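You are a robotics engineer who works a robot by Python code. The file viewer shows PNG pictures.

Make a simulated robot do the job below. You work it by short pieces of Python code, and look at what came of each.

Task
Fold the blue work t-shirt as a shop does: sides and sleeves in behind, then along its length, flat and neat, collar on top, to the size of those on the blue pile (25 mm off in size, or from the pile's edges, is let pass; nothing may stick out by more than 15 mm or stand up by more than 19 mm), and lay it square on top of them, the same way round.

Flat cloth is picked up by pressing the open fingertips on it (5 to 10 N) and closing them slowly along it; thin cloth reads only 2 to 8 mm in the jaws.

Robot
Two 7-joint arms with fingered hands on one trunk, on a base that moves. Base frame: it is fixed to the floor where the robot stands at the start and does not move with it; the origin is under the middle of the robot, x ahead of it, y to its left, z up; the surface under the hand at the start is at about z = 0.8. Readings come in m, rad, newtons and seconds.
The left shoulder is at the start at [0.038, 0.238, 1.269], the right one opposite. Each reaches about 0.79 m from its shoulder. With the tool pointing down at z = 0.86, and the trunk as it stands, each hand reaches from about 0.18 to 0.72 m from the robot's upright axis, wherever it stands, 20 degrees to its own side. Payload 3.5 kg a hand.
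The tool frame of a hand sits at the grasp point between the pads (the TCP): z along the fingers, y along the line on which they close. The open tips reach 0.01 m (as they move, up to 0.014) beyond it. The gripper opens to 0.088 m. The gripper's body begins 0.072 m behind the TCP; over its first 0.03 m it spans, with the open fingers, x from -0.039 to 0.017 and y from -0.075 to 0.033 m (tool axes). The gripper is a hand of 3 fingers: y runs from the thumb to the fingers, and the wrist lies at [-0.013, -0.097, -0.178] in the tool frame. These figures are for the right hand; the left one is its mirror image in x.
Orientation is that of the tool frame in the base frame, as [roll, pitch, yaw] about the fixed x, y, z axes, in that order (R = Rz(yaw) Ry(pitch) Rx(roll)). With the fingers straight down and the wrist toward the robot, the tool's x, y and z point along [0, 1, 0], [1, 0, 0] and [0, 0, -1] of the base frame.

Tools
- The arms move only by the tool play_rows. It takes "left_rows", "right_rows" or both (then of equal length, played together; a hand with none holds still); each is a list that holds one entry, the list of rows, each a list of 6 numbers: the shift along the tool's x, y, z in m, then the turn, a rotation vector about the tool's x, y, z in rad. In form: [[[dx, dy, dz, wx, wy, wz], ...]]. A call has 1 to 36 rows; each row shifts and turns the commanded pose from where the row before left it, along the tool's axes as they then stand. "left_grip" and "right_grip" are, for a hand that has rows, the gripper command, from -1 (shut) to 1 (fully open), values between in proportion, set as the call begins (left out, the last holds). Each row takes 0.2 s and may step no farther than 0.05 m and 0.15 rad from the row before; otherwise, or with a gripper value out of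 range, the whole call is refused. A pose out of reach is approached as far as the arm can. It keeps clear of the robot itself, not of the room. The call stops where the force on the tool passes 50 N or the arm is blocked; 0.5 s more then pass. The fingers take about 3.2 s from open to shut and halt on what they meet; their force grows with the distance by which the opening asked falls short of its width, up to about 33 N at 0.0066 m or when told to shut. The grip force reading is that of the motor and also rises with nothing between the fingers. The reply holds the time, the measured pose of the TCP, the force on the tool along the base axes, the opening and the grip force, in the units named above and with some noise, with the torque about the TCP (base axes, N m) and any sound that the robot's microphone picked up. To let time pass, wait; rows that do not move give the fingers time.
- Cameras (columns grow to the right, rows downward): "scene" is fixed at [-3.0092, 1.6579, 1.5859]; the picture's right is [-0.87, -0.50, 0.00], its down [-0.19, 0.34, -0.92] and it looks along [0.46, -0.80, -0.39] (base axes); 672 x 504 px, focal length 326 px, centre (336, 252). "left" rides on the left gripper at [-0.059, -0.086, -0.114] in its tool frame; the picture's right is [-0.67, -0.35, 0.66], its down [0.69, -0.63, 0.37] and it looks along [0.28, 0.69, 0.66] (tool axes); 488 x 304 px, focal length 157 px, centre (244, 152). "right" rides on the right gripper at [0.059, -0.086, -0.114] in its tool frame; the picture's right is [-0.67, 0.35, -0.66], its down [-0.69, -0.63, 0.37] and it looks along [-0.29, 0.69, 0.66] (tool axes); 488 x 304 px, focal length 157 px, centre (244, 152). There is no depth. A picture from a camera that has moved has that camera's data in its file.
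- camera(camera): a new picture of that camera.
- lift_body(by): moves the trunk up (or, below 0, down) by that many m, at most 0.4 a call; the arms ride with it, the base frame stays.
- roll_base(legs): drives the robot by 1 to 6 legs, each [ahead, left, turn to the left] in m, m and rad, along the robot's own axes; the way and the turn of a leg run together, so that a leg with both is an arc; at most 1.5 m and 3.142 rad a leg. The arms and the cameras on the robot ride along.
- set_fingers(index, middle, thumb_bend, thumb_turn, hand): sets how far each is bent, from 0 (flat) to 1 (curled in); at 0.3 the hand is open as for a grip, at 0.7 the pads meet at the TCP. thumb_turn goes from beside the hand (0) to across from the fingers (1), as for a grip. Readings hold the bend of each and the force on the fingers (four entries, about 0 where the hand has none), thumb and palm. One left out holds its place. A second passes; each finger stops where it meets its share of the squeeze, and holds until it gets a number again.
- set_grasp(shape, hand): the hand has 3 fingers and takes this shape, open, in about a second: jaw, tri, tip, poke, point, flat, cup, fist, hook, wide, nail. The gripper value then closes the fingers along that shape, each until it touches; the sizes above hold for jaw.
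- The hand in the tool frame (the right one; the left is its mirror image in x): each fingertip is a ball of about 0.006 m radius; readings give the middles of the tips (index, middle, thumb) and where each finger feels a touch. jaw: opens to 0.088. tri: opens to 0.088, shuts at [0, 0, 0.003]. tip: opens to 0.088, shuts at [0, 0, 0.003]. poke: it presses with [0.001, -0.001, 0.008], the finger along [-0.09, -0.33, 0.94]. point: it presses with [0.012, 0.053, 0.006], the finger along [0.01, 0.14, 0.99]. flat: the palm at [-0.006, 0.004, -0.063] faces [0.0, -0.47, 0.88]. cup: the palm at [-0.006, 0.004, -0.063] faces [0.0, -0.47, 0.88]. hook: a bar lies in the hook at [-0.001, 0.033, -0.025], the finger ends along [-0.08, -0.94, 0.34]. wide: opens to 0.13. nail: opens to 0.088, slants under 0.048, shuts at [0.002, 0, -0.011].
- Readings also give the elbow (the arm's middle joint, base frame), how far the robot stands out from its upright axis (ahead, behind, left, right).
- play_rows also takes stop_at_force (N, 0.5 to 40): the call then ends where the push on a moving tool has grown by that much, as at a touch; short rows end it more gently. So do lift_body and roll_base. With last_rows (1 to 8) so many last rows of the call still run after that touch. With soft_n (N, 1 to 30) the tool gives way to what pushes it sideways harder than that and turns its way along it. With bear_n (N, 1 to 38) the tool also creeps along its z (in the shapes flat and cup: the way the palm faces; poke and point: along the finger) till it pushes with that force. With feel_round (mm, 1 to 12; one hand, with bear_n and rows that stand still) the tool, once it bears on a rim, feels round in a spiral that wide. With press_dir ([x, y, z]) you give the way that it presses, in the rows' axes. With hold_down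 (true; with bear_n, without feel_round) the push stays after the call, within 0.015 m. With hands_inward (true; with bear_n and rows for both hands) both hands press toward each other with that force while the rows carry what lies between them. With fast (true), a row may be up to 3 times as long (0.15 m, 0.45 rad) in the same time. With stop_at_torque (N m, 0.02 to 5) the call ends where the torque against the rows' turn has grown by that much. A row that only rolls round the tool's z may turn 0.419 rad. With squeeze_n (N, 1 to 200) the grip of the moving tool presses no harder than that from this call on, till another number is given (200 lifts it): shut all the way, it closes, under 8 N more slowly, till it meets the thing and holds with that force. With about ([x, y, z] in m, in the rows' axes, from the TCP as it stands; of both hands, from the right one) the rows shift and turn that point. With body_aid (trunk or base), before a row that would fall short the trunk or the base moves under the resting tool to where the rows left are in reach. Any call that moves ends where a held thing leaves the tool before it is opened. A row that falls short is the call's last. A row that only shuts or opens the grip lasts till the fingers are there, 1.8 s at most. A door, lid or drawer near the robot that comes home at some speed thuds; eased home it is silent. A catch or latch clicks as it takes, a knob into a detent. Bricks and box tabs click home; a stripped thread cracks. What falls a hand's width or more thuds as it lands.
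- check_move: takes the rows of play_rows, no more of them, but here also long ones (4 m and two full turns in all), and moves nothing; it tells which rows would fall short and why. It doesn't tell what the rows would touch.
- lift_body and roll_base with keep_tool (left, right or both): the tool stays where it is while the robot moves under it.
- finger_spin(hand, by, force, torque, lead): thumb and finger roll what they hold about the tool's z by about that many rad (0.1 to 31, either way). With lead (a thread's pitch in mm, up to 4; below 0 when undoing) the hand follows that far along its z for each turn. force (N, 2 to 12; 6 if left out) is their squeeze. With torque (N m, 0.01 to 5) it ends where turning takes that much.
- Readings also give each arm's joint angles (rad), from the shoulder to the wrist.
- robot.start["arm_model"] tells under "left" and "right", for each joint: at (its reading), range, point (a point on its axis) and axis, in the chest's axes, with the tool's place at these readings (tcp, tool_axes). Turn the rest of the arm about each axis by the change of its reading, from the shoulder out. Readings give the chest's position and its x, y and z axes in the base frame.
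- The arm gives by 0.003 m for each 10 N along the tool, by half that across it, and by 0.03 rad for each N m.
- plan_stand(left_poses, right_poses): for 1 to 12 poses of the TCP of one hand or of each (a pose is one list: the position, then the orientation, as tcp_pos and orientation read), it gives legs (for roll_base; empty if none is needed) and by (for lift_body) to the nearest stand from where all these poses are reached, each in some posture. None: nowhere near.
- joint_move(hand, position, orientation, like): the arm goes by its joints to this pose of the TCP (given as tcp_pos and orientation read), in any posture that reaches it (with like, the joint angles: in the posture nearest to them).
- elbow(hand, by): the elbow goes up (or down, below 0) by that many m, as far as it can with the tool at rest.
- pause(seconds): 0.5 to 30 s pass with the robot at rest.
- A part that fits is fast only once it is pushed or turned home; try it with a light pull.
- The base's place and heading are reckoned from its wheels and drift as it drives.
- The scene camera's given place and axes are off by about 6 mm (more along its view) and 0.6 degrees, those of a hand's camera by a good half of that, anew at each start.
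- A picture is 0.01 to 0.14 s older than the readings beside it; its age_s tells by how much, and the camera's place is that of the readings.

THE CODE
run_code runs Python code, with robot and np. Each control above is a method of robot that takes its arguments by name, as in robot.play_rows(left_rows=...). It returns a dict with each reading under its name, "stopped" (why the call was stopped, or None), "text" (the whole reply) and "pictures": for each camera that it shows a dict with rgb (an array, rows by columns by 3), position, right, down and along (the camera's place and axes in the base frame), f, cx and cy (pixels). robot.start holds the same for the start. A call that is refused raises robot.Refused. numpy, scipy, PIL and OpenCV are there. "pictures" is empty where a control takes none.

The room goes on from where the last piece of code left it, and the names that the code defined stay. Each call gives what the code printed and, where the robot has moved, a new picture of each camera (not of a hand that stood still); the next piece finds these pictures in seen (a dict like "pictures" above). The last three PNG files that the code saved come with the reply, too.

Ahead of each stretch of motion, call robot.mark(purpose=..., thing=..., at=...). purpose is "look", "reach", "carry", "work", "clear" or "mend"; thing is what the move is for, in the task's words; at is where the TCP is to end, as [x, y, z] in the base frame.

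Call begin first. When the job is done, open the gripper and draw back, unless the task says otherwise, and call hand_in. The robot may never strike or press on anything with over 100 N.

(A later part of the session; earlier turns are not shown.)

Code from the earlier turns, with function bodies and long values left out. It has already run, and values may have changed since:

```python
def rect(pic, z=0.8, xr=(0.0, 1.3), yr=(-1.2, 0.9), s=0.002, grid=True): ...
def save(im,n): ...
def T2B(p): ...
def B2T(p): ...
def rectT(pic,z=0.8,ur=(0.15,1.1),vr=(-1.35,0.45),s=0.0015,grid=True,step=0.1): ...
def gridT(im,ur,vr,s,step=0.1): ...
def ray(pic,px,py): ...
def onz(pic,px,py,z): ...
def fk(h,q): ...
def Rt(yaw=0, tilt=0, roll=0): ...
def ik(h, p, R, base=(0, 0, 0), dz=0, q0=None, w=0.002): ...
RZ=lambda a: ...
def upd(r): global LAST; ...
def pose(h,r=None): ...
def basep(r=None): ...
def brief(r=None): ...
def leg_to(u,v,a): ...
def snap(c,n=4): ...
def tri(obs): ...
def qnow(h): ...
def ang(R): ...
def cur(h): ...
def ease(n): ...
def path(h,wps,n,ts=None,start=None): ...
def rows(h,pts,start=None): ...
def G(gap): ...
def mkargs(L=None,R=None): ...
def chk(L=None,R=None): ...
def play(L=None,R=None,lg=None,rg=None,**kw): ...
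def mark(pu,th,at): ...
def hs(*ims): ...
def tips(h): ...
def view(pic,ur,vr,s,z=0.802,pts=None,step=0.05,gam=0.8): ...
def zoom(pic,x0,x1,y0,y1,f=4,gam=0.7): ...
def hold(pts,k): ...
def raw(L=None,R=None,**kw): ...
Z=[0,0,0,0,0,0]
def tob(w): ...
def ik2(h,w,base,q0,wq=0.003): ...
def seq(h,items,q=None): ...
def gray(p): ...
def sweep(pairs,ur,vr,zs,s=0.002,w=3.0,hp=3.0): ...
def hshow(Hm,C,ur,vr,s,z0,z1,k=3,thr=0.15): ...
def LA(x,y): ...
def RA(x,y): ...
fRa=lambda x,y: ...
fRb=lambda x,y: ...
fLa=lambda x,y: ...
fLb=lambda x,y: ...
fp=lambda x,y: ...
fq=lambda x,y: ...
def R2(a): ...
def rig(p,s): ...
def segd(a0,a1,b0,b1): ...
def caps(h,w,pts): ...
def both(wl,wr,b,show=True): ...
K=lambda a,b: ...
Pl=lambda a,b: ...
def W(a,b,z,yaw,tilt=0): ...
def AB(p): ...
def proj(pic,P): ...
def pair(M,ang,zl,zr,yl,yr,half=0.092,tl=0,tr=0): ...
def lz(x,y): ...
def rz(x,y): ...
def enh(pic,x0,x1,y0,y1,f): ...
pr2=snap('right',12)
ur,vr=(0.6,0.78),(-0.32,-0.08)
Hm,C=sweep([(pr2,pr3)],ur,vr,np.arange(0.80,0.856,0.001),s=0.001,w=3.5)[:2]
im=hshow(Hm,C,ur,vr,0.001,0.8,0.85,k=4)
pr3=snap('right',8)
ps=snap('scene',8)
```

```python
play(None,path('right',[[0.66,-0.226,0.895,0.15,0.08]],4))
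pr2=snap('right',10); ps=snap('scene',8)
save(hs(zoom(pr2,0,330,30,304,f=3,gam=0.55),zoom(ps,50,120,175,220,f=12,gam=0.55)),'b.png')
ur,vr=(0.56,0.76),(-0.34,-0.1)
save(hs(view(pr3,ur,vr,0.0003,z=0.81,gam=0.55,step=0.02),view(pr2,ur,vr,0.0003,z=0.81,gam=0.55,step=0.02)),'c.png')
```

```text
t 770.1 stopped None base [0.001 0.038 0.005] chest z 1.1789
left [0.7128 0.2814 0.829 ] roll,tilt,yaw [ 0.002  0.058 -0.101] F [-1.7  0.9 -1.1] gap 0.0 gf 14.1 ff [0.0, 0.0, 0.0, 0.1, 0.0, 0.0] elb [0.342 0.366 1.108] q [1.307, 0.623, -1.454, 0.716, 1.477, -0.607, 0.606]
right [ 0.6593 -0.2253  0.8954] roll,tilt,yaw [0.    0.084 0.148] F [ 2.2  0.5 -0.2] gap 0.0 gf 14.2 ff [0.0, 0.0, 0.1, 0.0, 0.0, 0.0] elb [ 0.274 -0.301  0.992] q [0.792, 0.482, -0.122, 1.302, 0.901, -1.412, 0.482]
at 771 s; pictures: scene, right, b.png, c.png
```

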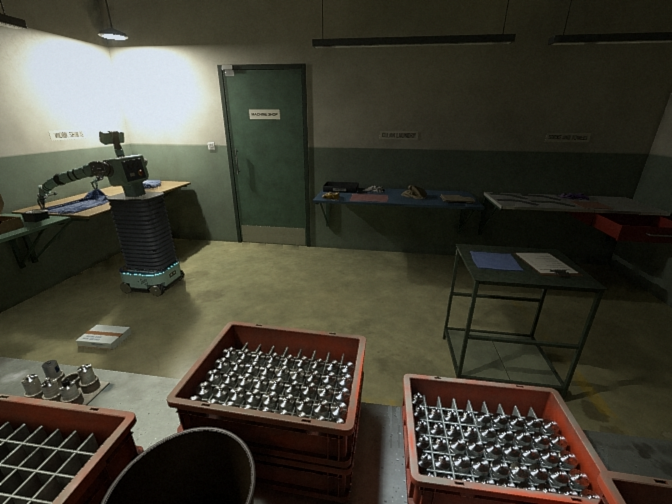

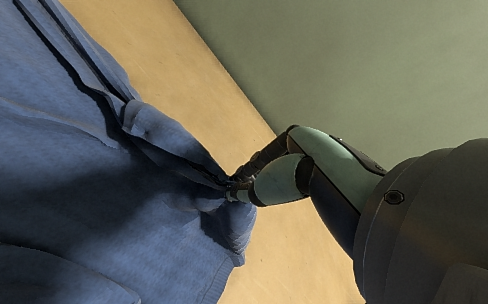

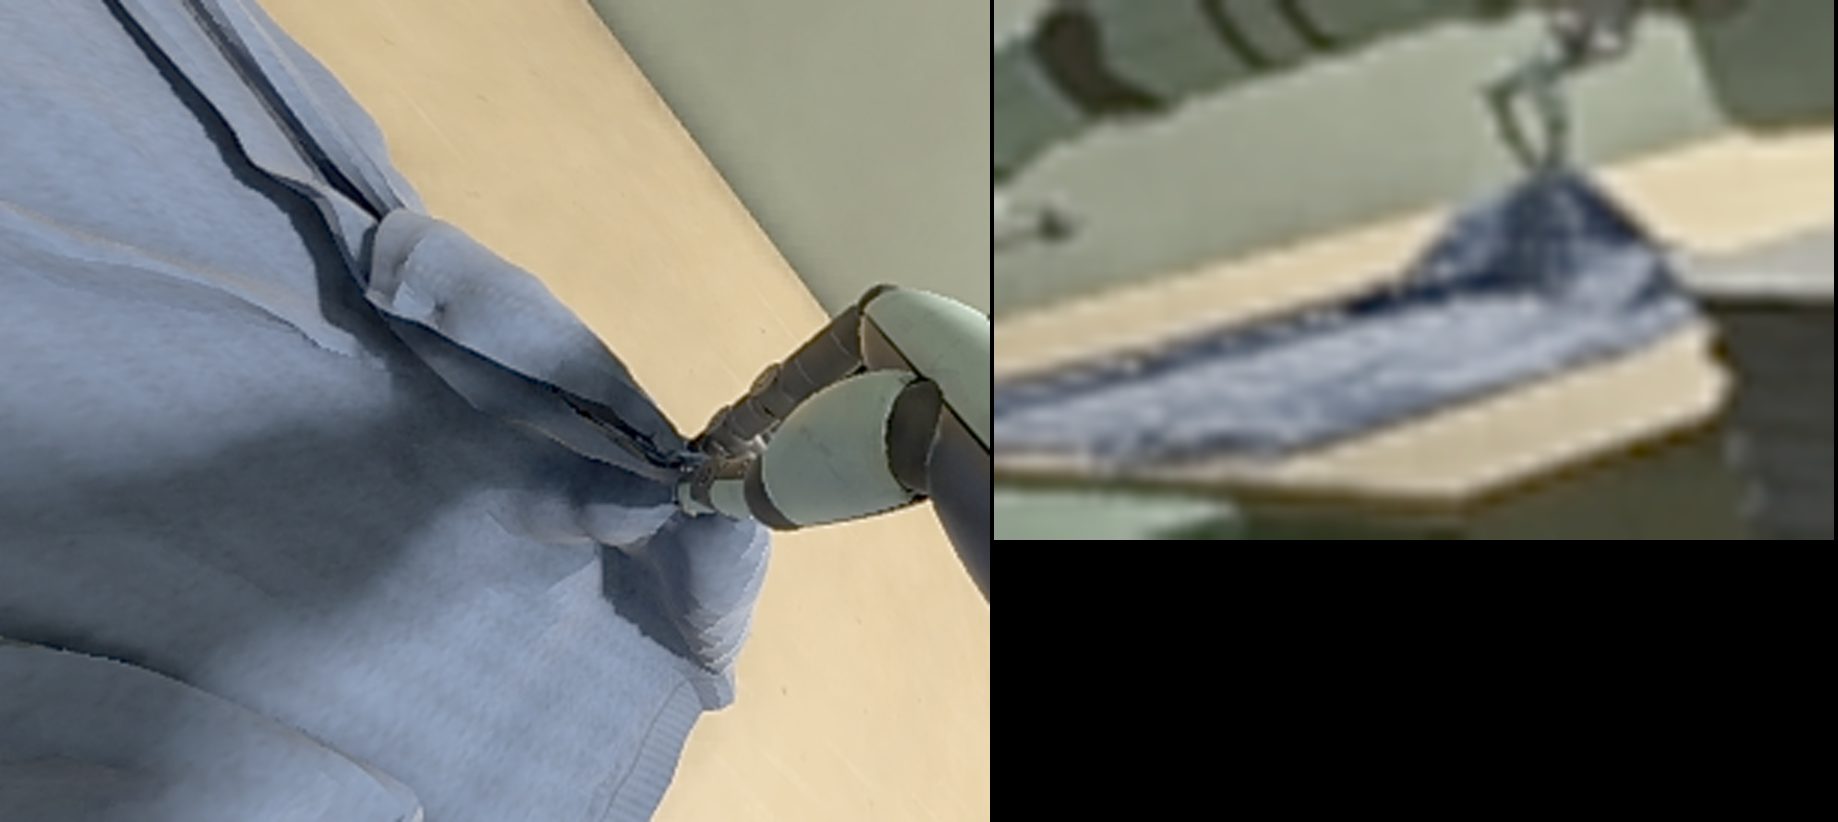

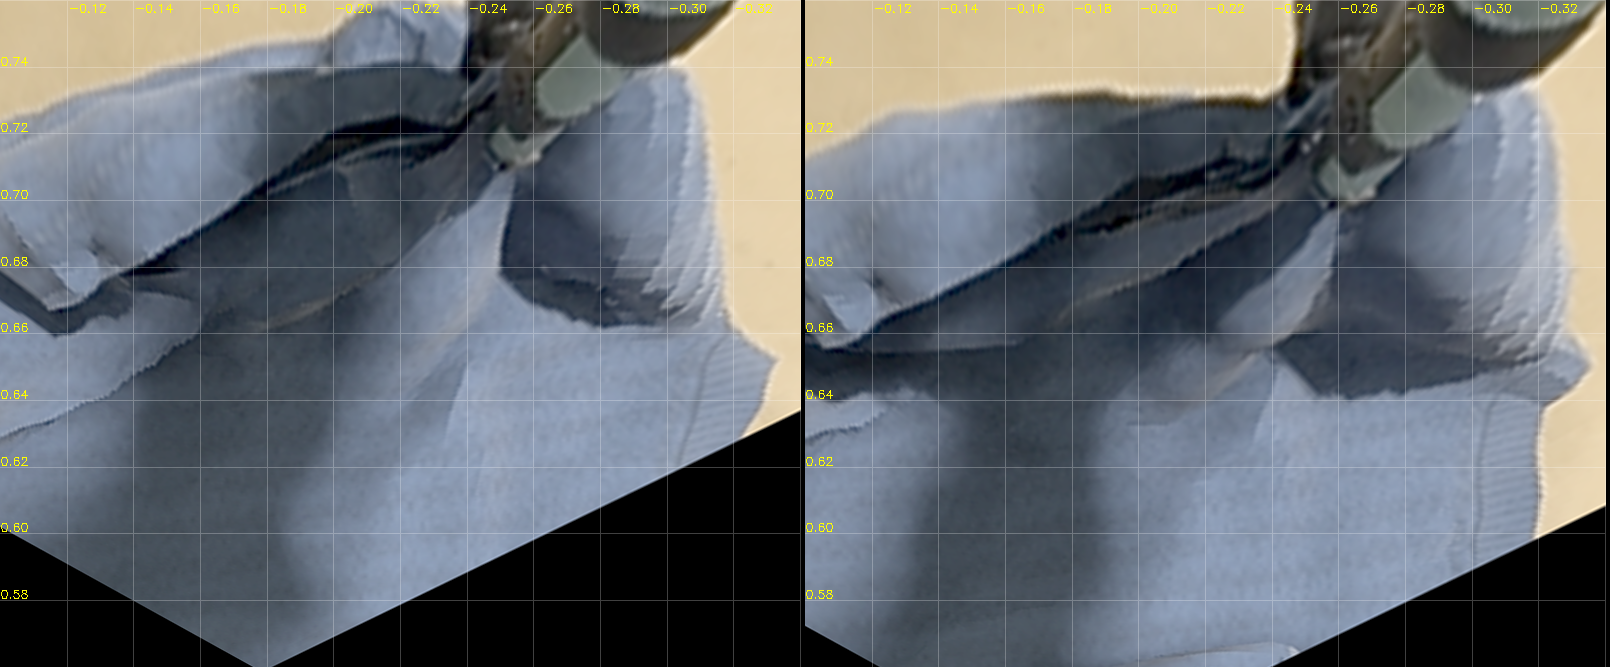

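```python
L=path('left',[[0.725,0.281,0.822,-0.1,0.08]],7); R=path('right',[[0.69,-0.232,0.87,0.15,0.08],[0.712,-0.238,0.826,0.15,0.08]],7)
t=chk(L,R)
if 'short' not in t:
    play(L,R)
    raw([Z]*5,[Z]*5,left_grip=G(0.03),right_grip=G(0.04))
    mark('mend','blue work t-shirt',[0.46,-0.19,0.82])
    L=path('left',[[0.72,0.28,0.855,-0.1,0.08],[0.56,0.2,0.95,-0.1,0],[0.44,0.16,0.93,-0.1,0]],14); R=path('right',[[0.705,-0.238,0.865,0.15,0.08],[0.57,-0.22,0.96,0.15,0],[0.45,-0.2,0.94,0.1,0]],14)
    t=chk(L,R)
    if 'short' not in t:
        play(L,R,lg=0.05,rg=0.05)
        pl=snap('left',8); pr=snap('right',8)
        save(hs(view(pl,(0.33,0.83),(-0.15,0.35),0.0006,z=0.808,gam=0.5),view(pr,(0.33,0.83),(-0.4,0.15),0.0006,z=0.808,gam=0.6)),'a.png')
        save(hs(zoom(pl,150,488,0,304,f=3,gam=0.5),zoom(pr,0,300,0,304,f=3,gam=0.6)),'b.png')
```

```text
left_rows max step 0.003 0.004
right_rows max step 0.017 0.002
every row is in reach
left fingertips at the last pose, as now bent (base frame): [[0.582, 0.51, 0.82], [0.584, 0.525, 0.817], [0.574, 0.517, 0.818]]
right fingertips at the last pose, as now bent (base frame): [[0.752, 0.033, 0.822], [0.758, 0.022, 0.822], [0.742, 0.024, 0.821]]
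t 773.2 stopped None base [0.001 0.038 0.003] chest z 1.179
left [0.7244 0.2812 0.8228] roll,tilt,yaw [ 0.     0.079 -0.101] F [-1.  -0.9  0.2] gap 0.0 gf 13.7 ff [0.0, 0.0, 0.1, 0.1, 0.0, 0.0] elb [0.346 0.343 1.096] q [1.293, 0.541, -1.4, 0.553, 1.548, -0.574, 0.442]
right [ 0.7129 -0.2389  0.8262] roll,tilt,yaw [0.    0.082 0.148] F [0.2 0.2 3.2] gap 0.0 gf 14.1 ff [0.0, 0.0, 0.0, 0.1, 0.0, 0.0] elb [ 0.316 -0.268  1.03 ] q [0.991, 0.421, -0.171, 0.686, 0.855, -0.96, 0.115]
t 775.3 stopped None base [0.001 0.038 0.003] chest z 1.179
left [0.7245 0.281  0.8228] roll,tilt,yaw [ 0.     0.077 -0.101] F [-1.  -0.8  0.1] gap 0.0302 gf 0.0 ff [0.1, 0.0, 0.1, 0.0, 0.1, 0.0] elb [0.346 0.343 1.096] q [1.293, 0.541, -1.4, 0.553, 1.548, -0.576, 0.442]
right [ 0.713  -0.2388  0.8255] roll,tilt,yaw [0.    0.082 0.148] F [ 0.6 -0.1  3.3] gap 0.0403 gf 0.1 ff [0.0, 0.0, 0.0, 0.1, 0.0, 0.1] elb [ 0.315 -0.267  1.03 ] q [0.991, 0.419, -0.173, 0.686, 0.853, -0.958, 0.115]
left_rows max step 0.041 0.02
right_rows max step 0.035 0.021
every row is in reach
left fingertips at the last pose, as now bent (base frame): [[0.377, 0.305, 0.926], [0.373, 0.319, 0.926], [0.334, 0.299, 0.927]]
right fingertips at the last pose, as now bent (base frame): [[0.512, -0.012, 0.937], [0.519, -0.025, 0.937], [0.467, -0.041, 0.938]]
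t 779.0 stopped None base [0.001 0.038 0.003] chest z 1.1791
left [0.4392 0.1596 0.9294] roll,tilt,yaw [-0.002  0.007 -0.096] F [-0.5  0.5 -0.3] gap 0.0481 gf 0.1 ff [0.0, 0.1, 0.0, 0.0, 0.0, 0.0] elb [0.312 0.451 1.206] q [1.522, 1.028, -1.609, 2.267, 1.133, -1.484, 2.136]
right [ 0.4489 -0.2002  0.941 ] roll,tilt,yaw [-0.005  0.     0.101] F [ 1.1 -0.1  1.2] gap 0.0484 gf 0.1 ff [0.0, 0.1, 0.0, 0.0, 0.0, 0.0] elb [ 0.168 -0.348  0.939] q [0.393, 0.564, -0.084, 2.26, 1.255, -2.189, 1.199]
at 779 s; pictures: scene, right, left, a.png, b.png
```

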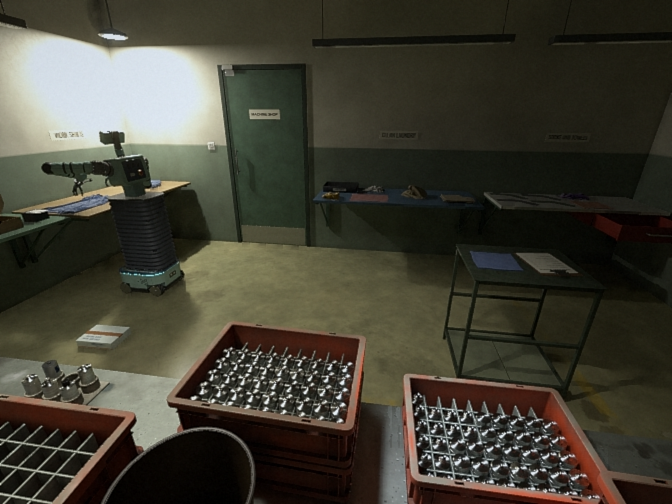

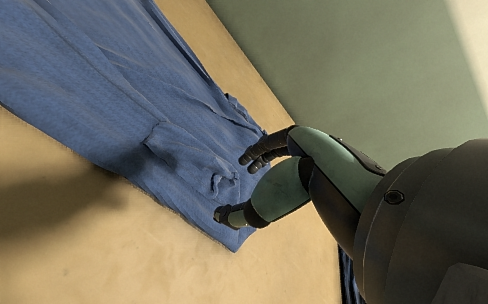

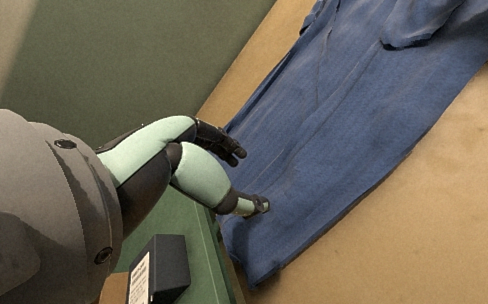

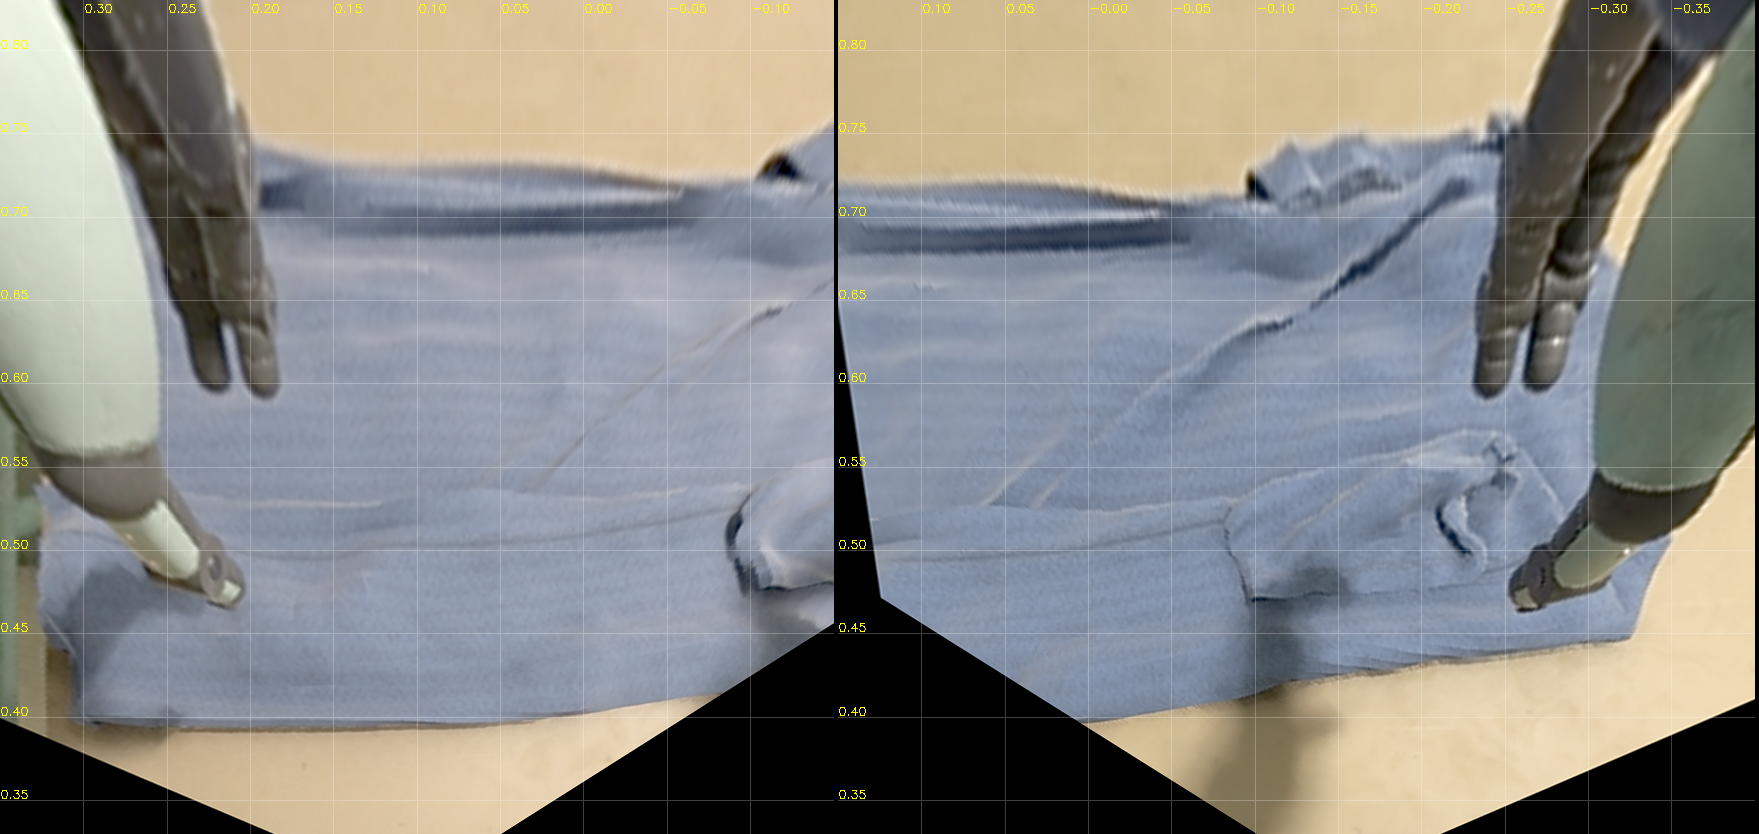

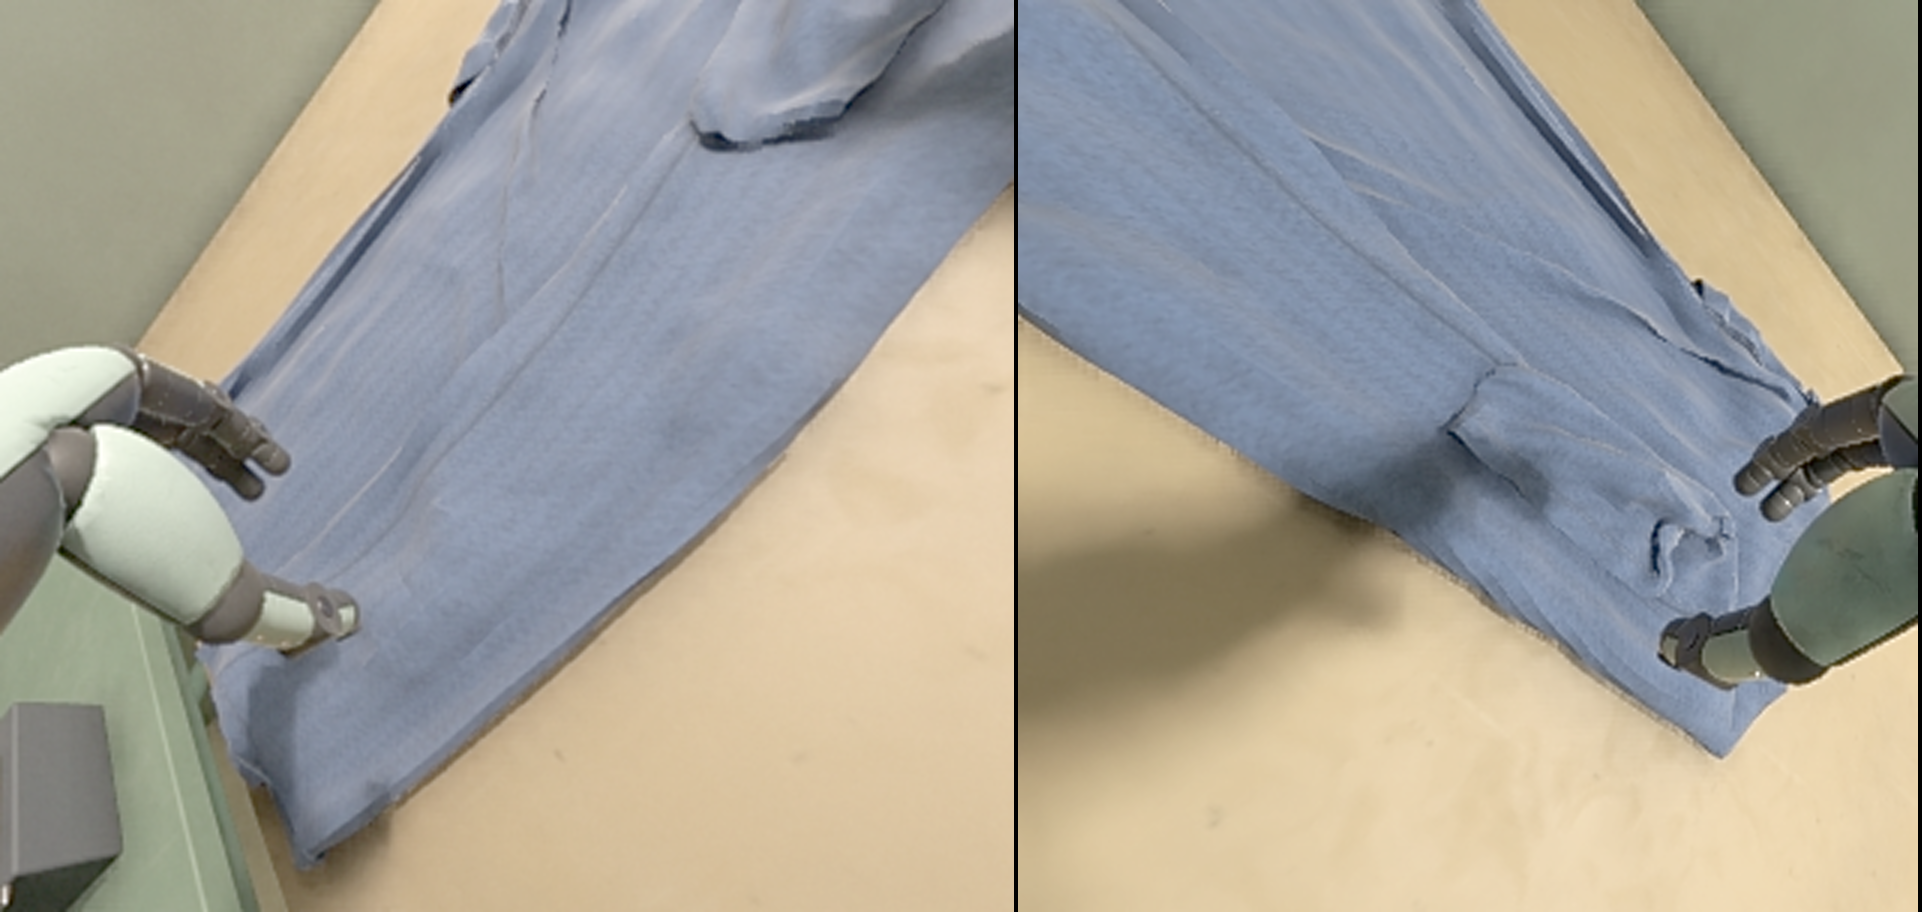

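```python
L=path('left',[[0.445,0.17,0.8165,-0.1,0.0]],8); R=path('right',[[0.478,-0.185,0.820,0.1,0.04]],8)
Ld=path('left',[[0.325,0.09,0.8135,-0.1,0.0]],16,start=L[-1]); Rd=path('right',[[0.322,-0.266,0.8155,0.0,0.04]],16,start=R[-1])
t=chk(np.vstack([L,Ld]),np.vstack([R,Rd]))
if 'short' not in t:
    mark('mend','blue work t-shirt',[0.322,-0.266,0.816])
    play(L,R)
    raw([[0,0,.001,0,0,0]]*2+[Z]*4,[[0,0,.001,0,0,0]]*2+[Z]*4,bear_n=4.5)
    cl,cr=cur('left'),cur('right')
    Ld=path('left',[[0.385,0.13,cl[2],-0.1,0.0]],9); Rd=path('right',[[0.40,-0.226,cr[2],0.05,0.04]],9)
    play(Ld,Rd,bear_n=4.5)
    pl=snap('left',6); pr=snap('right',6)
    save(hs(zoom(pl,150,488,0,304,f=3,gam=0.5),zoom(pr,0,300,0,304,f=3,gam=0.6)),'b.png')
    save(hs(view(pl,(0.28,0.78),(-0.15,0.35),0.0006,z=0.808,gam=0.5),view(pr,(0.28,0.78),(-0.4,0.15),0.0006,z=0.808,gam=0.6)),'a.png')
```

```text
left_rows max step 0.019 0.001
right_rows max step 0.021 0.009
every row is in reach
left fingertips at the last pose, as now bent (base frame): [[0.303, 0.202, 0.809], [0.3, 0.216, 0.81], [0.242, 0.192, 0.811]]
right fingertips at the last pose, as now bent (base frame): [[0.423, -0.119, 0.813], [0.428, -0.132, 0.813], [0.366, -0.145, 0.811]]
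t 781.0 stopped None base [0.001 0.038 0.003] chest z 1.1781
left [0.4448 0.17   0.8164] roll,tilt,yaw [-0.    -0.    -0.103] F [-1.8  1.1  1.2] gap 0.0481 gf 0.0 ff [0.0, 0.0, 0.0, 0.0, 0.0, 0.0] elb [0.312 0.443 1.133] q [1.299, 0.913, -1.712, 2.065, 0.789, -1.335, 2.131]
right [ 0.4779 -0.1848  0.8195] roll,tilt,yaw [0.005 0.037 0.103] F [0.6 0.3 3.7] gap 0.0484 gf 0.1 ff [0.0, 0.0, 0.0, 0.0, 0.0, 0.0] elb [ 0.127 -0.329  0.912] q [0.257, 0.485, -0.244, 1.988, 0.754, -1.567, 0.85]
t 782.6 stopped None base [0.001 0.038 0.005] chest z 1.1782
left [0.4446 0.1704 0.8131] roll,tilt,yaw [ 0.     0.004 -0.103] F [-0.6  0.   3.8] gap 0.0496 gf 0.0 ff [0.0, 0.1, 0.0, 0.1, 0.1, 0.0] elb [0.312 0.442 1.13 ] q [1.288, 0.909, -1.712, 2.058, 0.777, -1.332, 2.131]
right [ 0.4774 -0.1847  0.8162] roll,tilt,yaw [0.005 0.037 0.103] F [ 0.9 -0.7  2.3] gap 0.0484 gf 0.1 ff [0.1, 0.0, 0.1, 0.0, 0.0, 0.1] elb [ 0.126 -0.329  0.912] q [0.253, 0.485, -0.248, 1.979, 0.744, -1.553, 0.845]
t 784.9 stopped None base [0.001 0.038 0.005] chest z 1.1782
left [0.3867 0.1302 0.813 ] roll,tilt,yaw [ 0.     0.006 -0.099] F [1.6 2.7 4.4] gap 0.049 gf 0.1 ff [0.0, 0.0, 0.0, 0.0, 0.1, 0.1] elb [0.317 0.418 1.098] q [1.222, 0.789, -1.689, 2.185, 0.824, -1.642, 2.339]
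right [ 0.4002 -0.2258  0.8133] roll,tilt,yaw [-0.002  0.048  0.051] F [2.9 0.4 4.7] gap 0.0505 gf 0.1 ff [0.0, 0.0, 0.0, 0.0, 0.1, 0.1] elb [ 0.04  -0.357  0.917] q [-0.024, 0.564, -0.169, 2.217, 0.717, -1.511, 0.86]
at 785 s; pictures: scene, right, left, b.png, a.png
```

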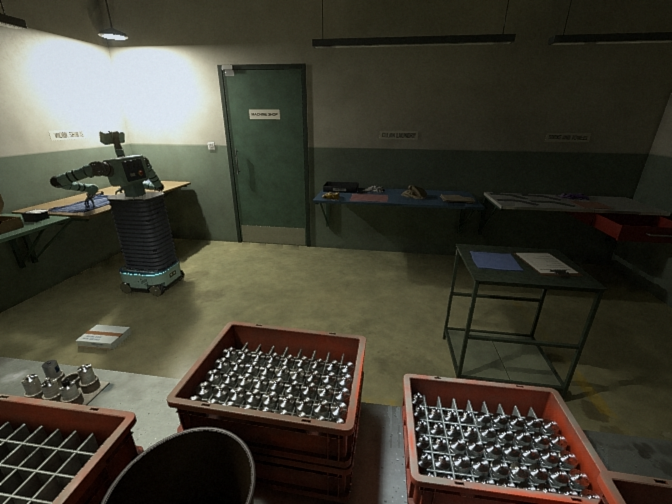

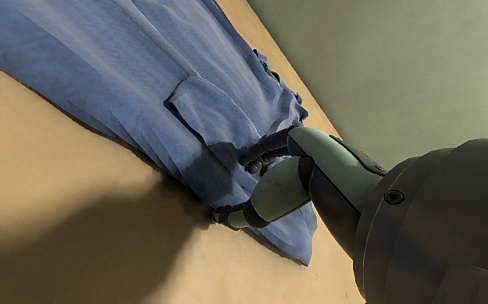

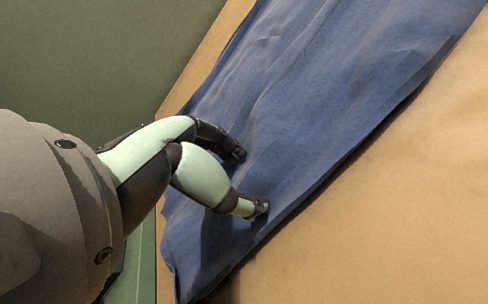

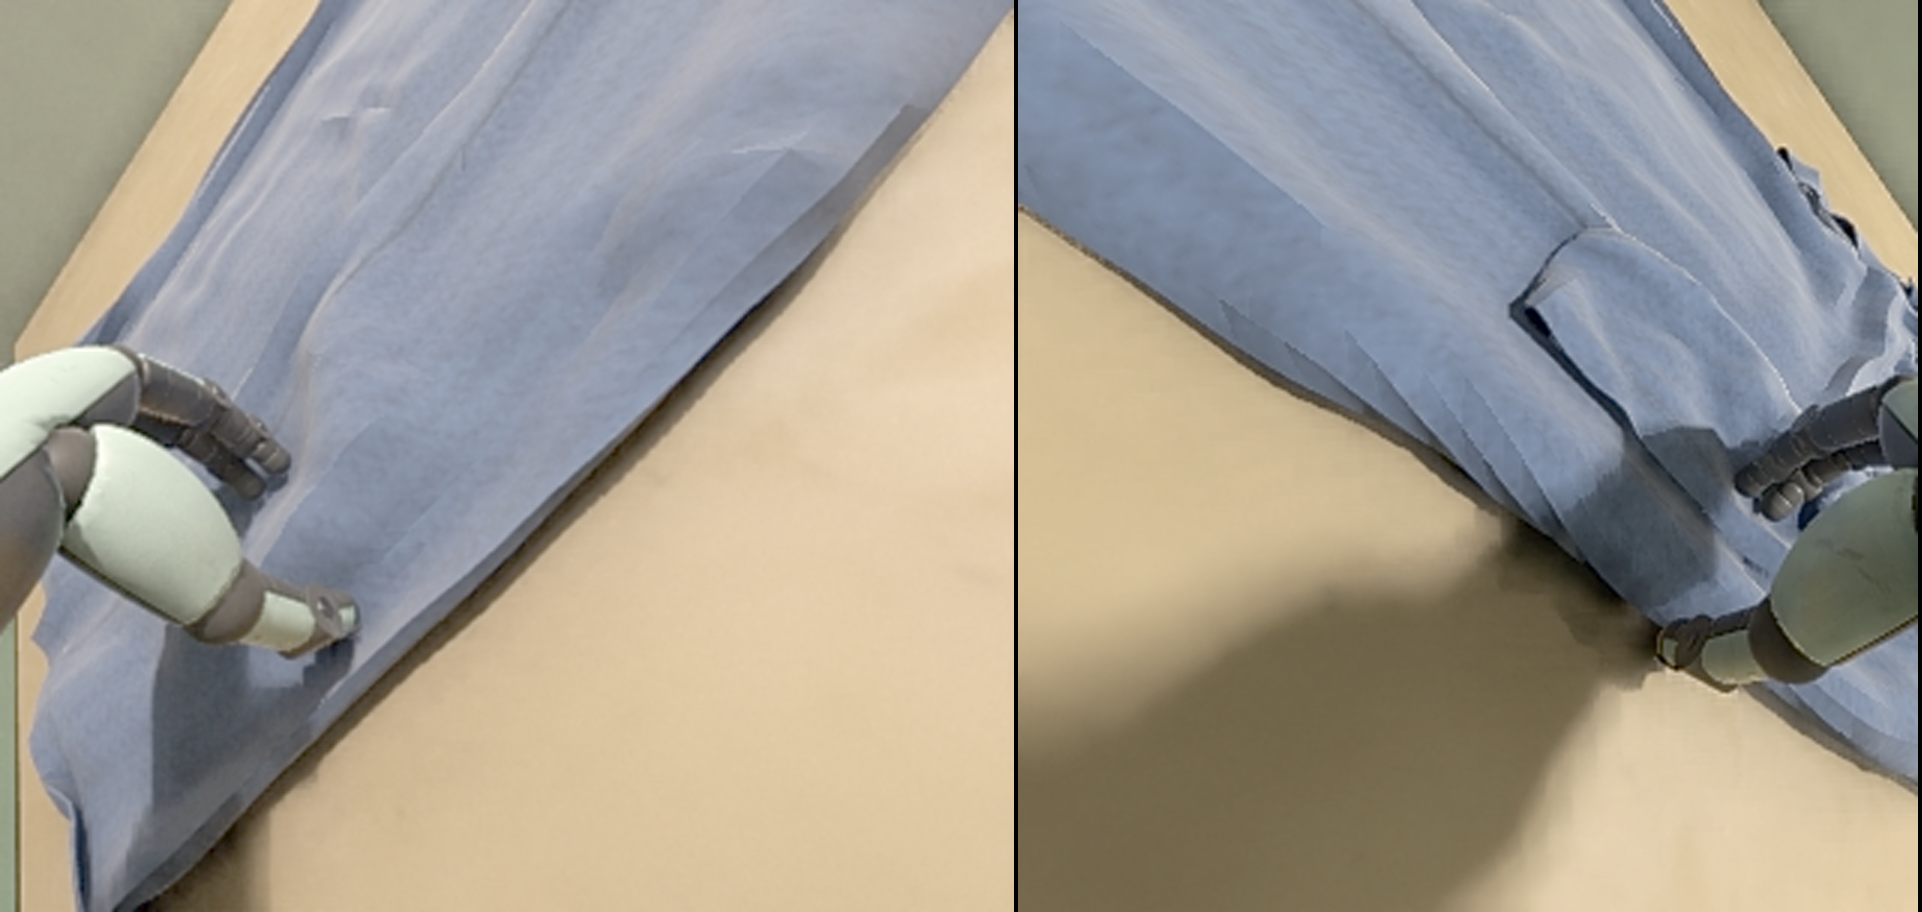

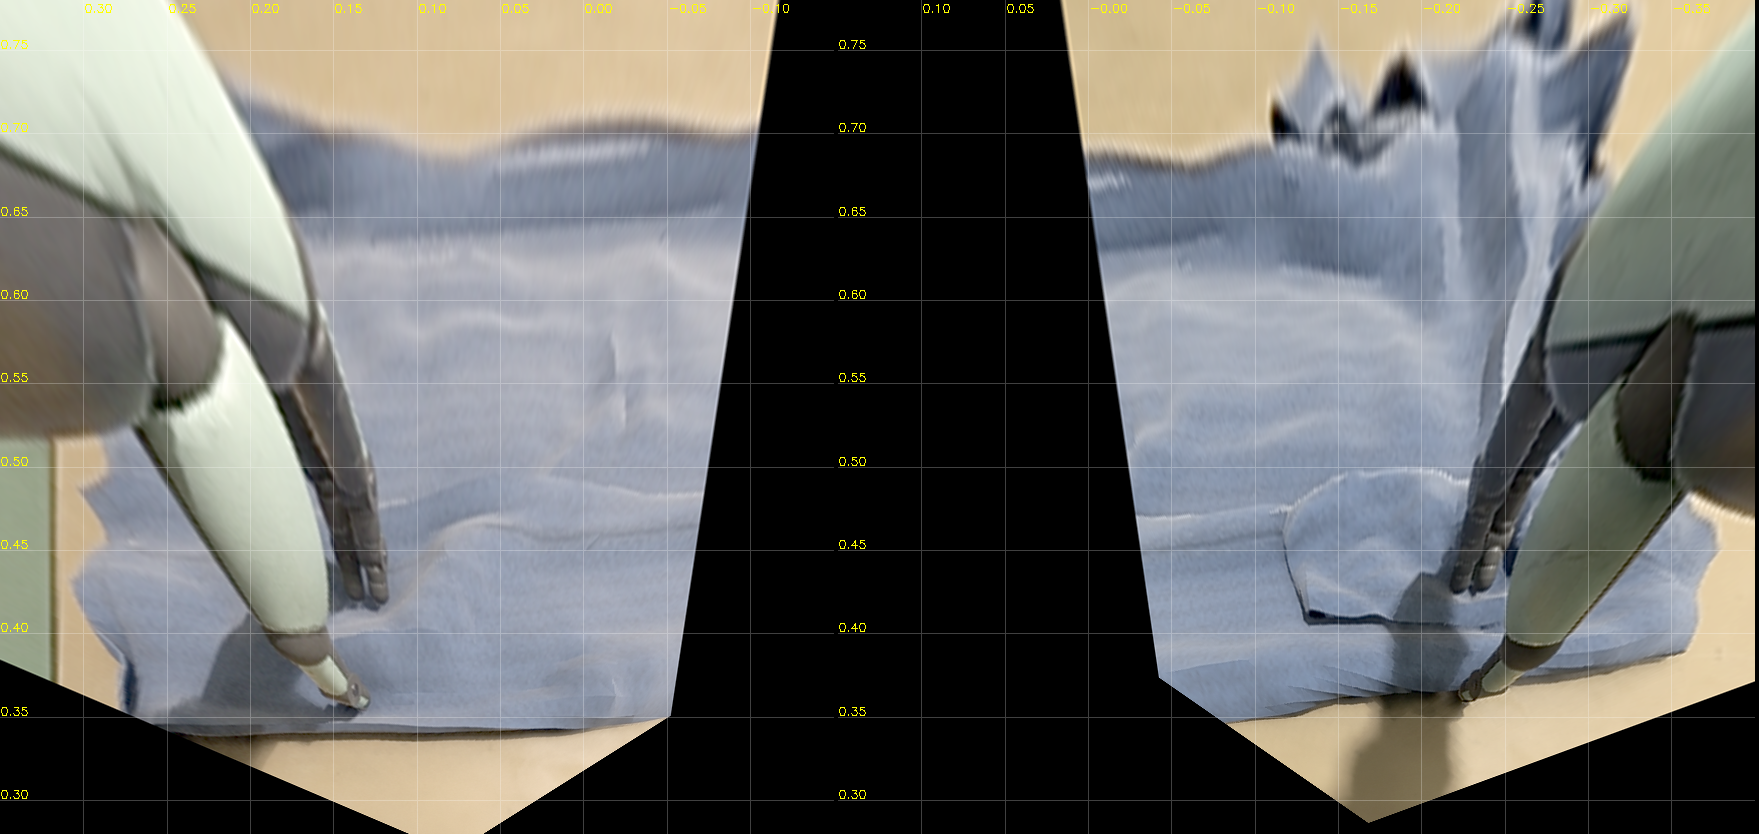

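```python
cl,cr=cur('left'),cur('right')
Ld=path('left',[[0.322,0.09,cl[2],-0.1,0.0]],11); Rd=path('right',[[0.308,-0.266,cr[2],0.0,0.04]],11)
t=chk(Ld,Rd)
if 'short' not in t:
    play(Ld,Rd,bear_n=4.5)
    mark('mend','far sleeve of the blue work t-shirt',[0.6,-0.27,0.82])
    L=path('left',[[0.33,0.092,0.85,-0.1,0],[0.47,0.17,0.97,-0.25,0]],12); R=path('right',[[0.325,-0.266,0.85,0.0,0.04],[0.5,-0.3,0.97,0.35,0]],12)
    t=chk(L,R)
    if 'short' not in t:
        play(L,R)
        pl=snap('left',8); pr=snap('right',8)
        save(hs(zoom(pl,150,488,0,304,f=3,gam=0.5),zoom(pr,0,300,0,304,f=3,gam=0.6)),'b.png')
        save(hs(view(pl,(0.25,0.75),(-0.2,0.3),0.0006,z=0.808,gam=0.5),view(pr,(0.25,0.75),(-0.48,0.1),0.0006,z=0.808,gam=0.6)),'a.png')
```

```text
left_rows max step 0.009 0.001
right_rows max step 0.013 0.006
every row is in reach
left fingertips at the last pose, as now bent (base frame): [[0.299, 0.199, 0.808], [0.296, 0.214, 0.808], [0.239, 0.189, 0.809]]
right fingertips at the last pose, as now bent (base frame): [[0.41, -0.124, 0.81], [0.415, -0.137, 0.811], [0.353, -0.151, 0.809]]
t 787.8 stopped None base [0.001 0.038 0.005] chest z 1.1782
left [0.3216 0.0893 0.8137] roll,tilt,yaw [-0.002 -0.002 -0.098] F [2.1 0.6 1.9] gap 0.049 gf 0.0 ff [0.0, 0.0, 0.0, 0.0, 0.0, 0.0] elb [0.316 0.378 1.051] q [1.126, 0.609, -1.67, 2.271, 0.937, -2.011, 2.569]
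right [ 0.3084 -0.2652  0.8137] roll,tilt,yaw [-0.     0.041 -0.002] F [2.8 1.6 6.1] gap 0.0499 gf 0.0 ff [0.0, 0.1, 0.0, 0.0, 0.1, 0.0] elb [-0.065 -0.375  0.954] q [-0.386, 0.637, -0.044, 2.421, 0.681, -1.354, 0.822]
left_rows max step 0.027 0.024
right_rows max step 0.029 0.056
every row is in reach
left fingertips at the last pose, as now bent (base frame): [[0.411, 0.323, 0.964], [0.41, 0.337, 0.964], [0.35, 0.321, 0.966]]
right fingertips at the last pose, as now bent (base frame): [[0.595, -0.08, 0.964], [0.604, -0.091, 0.964], [0.551, -0.125, 0.964]]
t 791.5 stopped None base [0.001 0.038 0.005] chest z 1.1792
left [0.4708 0.1689 0.9678] roll,tilt,yaw [ 0.004 -0.007 -0.249] F [-0.1  0.6 -0.3] gap 0.0505 gf 0.0 ff [0.1, 0.0, 0.0, 0.1, 0.1, 0.0] elb [0.291 0.477 1.181] q [1.342, 1.094, -1.26, 2.178, 1.286, -1.445, 1.672]
right [ 0.5007 -0.3006  0.9677] roll,tilt,yaw [ 0.005 -0.009  0.349] F [-1.6 -0.3  1.8] gap 0.0502 gf 0.1 ff [0.0, 0.1, 0.1, 0.0, 0.0, 0.0] elb [ 0.171 -0.431  1.02 ] q [0.447, 0.935, 0.017, 1.906, 1.56, -1.74, 0.616]
at 792 s; pictures: scene, right, left, b.png, a.png
```

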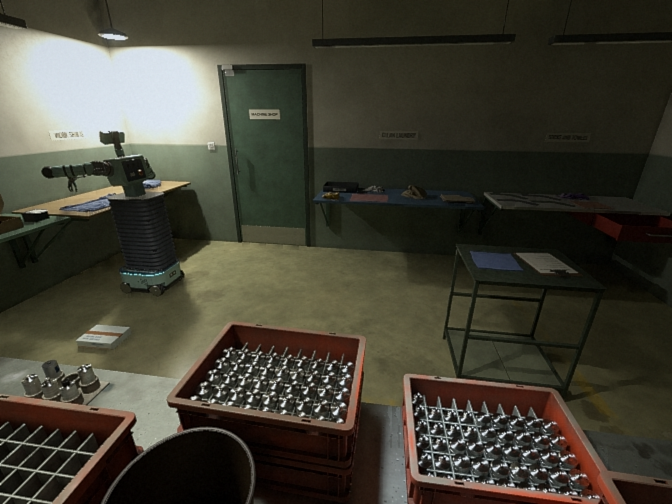

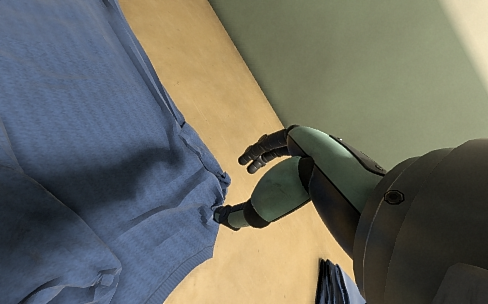

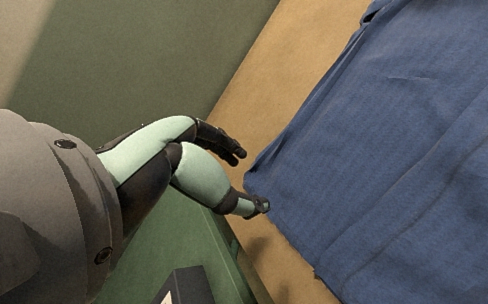

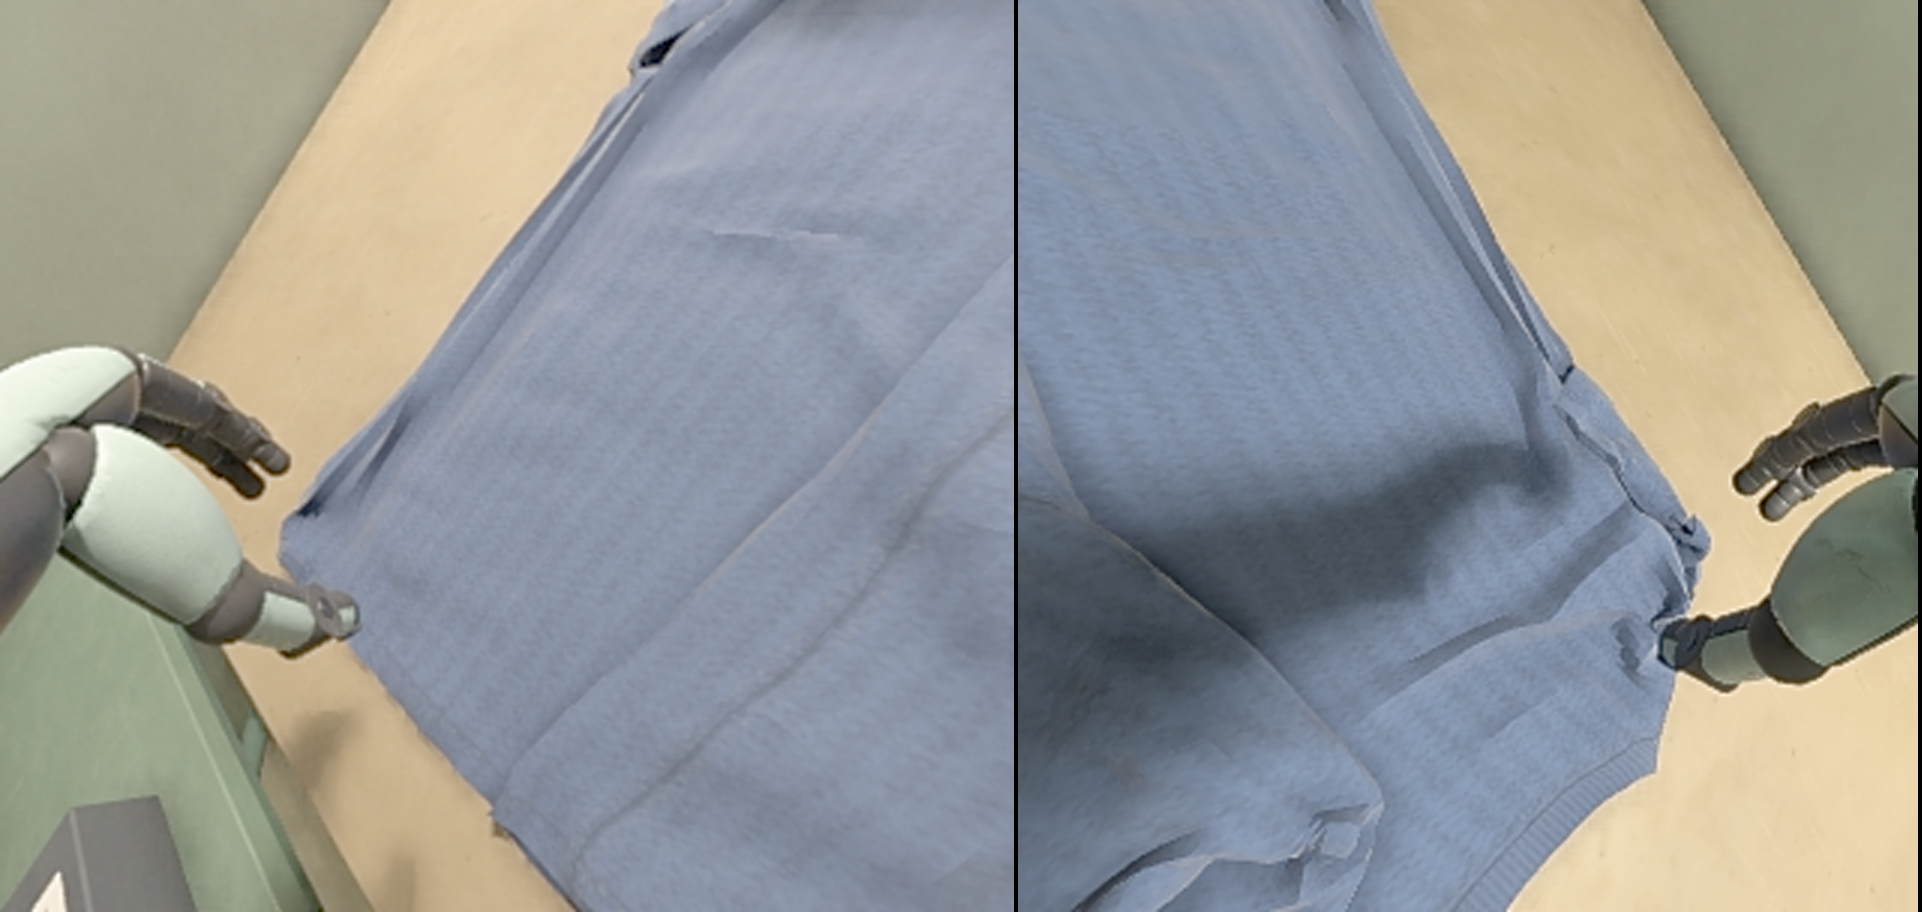

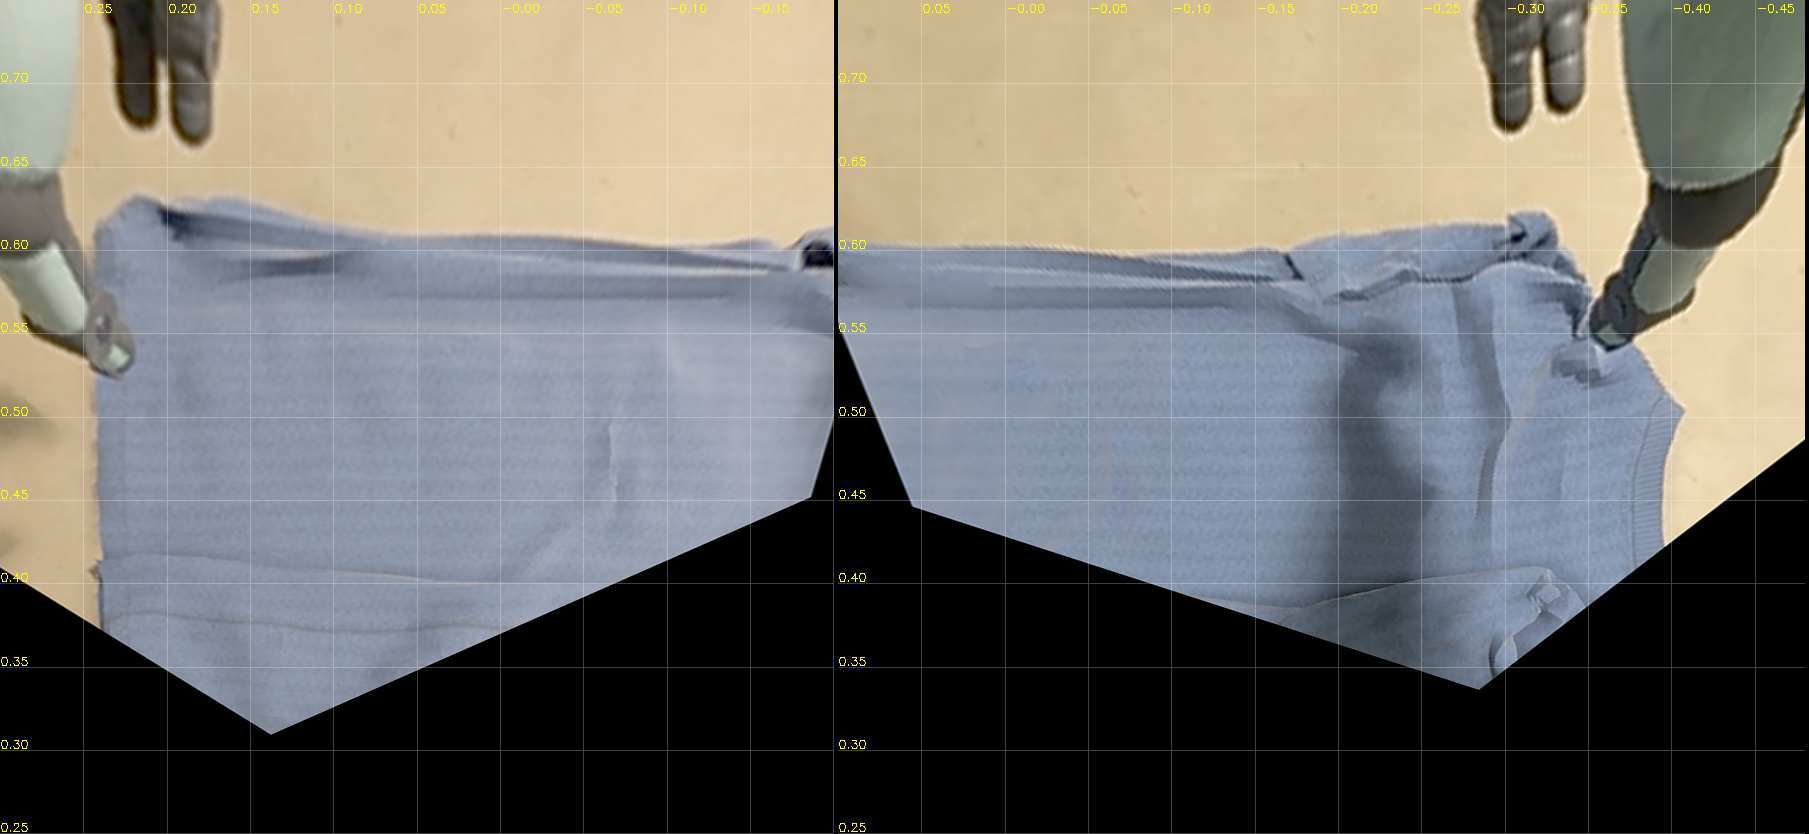

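```python
b=(0.003,-0.10,0)
for wl in ([0.43,-0.19,0.813,-1.45,0,0],[0.40,-0.2,0.813,-1.45,0,0]):
    for wr in ([0.565,-0.275,0.822,0.7,0.25,0],[0.63,-0.28,0.822,0.55,0.25,0],[0.70,-0.28,0.822,0.3,0.25,0],[0.75,-0.28,0.822,0.15,0.3,0]):
        both(wl,wr,b)
```

```text
[ 0.43 -0.19  0.81 -1.45  0.    0.  ] [ 0.56 -0.28  0.82  0.7   0.25  0.  ] (0.003, -0.1, 0) err 0 0 clear 47 elbow q 1.46 1.53
[ 0.43 -0.19  0.81 -1.45  0.    0.  ] [ 0.63 -0.28  0.82  0.55  0.25  0.  ] (0.003, -0.1, 0) err 0 0 clear 60 elbow q 1.46 1.27
[ 0.43 -0.19  0.81 -1.45  0.    0.  ] [ 0.7  -0.28  0.82  0.3   0.25  0.  ] (0.003, -0.1, 0) err 0 0 clear 103 elbow q 1.46 0.91
[ 0.43 -0.19  0.81 -1.45  0.    0.  ] [ 0.75 -0.28  0.82  0.15  0.3   0.  ] (0.003, -0.1, 0) err 0 0 clear 109 elbow q 1.46 0.36
[ 0.4  -0.2   0.81 -1.45  0.    0.  ] [ 0.56 -0.28  0.82  0.7   0.25  0.  ] (0.003, -0.1, 0) err 0 0 clear 46 elbow q 1.56 1.53
[ 0.4  -0.2   0.81 -1.45  0.    0.  ] [ 0.63 -0.28  0.82  0.55  0.25  0.  ] (0.003, -0.1, 0) err 0 0 clear 75 elbow q 1.56 1.27
[ 0.4  -0.2   0.81 -1.45  0.    0.  ] [ 0.7  -0.28  0.82  0.3   0.25  0.  ] (0.003, -0.1, 0) err 0 0 clear 115 elbow q 1.56 0.91
[ 0.4  -0.2   0.81 -1.45  0.    0.  ] [ 0.75 -0.28  0.82  0.15  0.3   0.  ] (0.003, -0.1, 0) err 0 0 clear 113 elbow q 1.56 0.36
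at 792 s; pictures: none, as the robot has not moved
```

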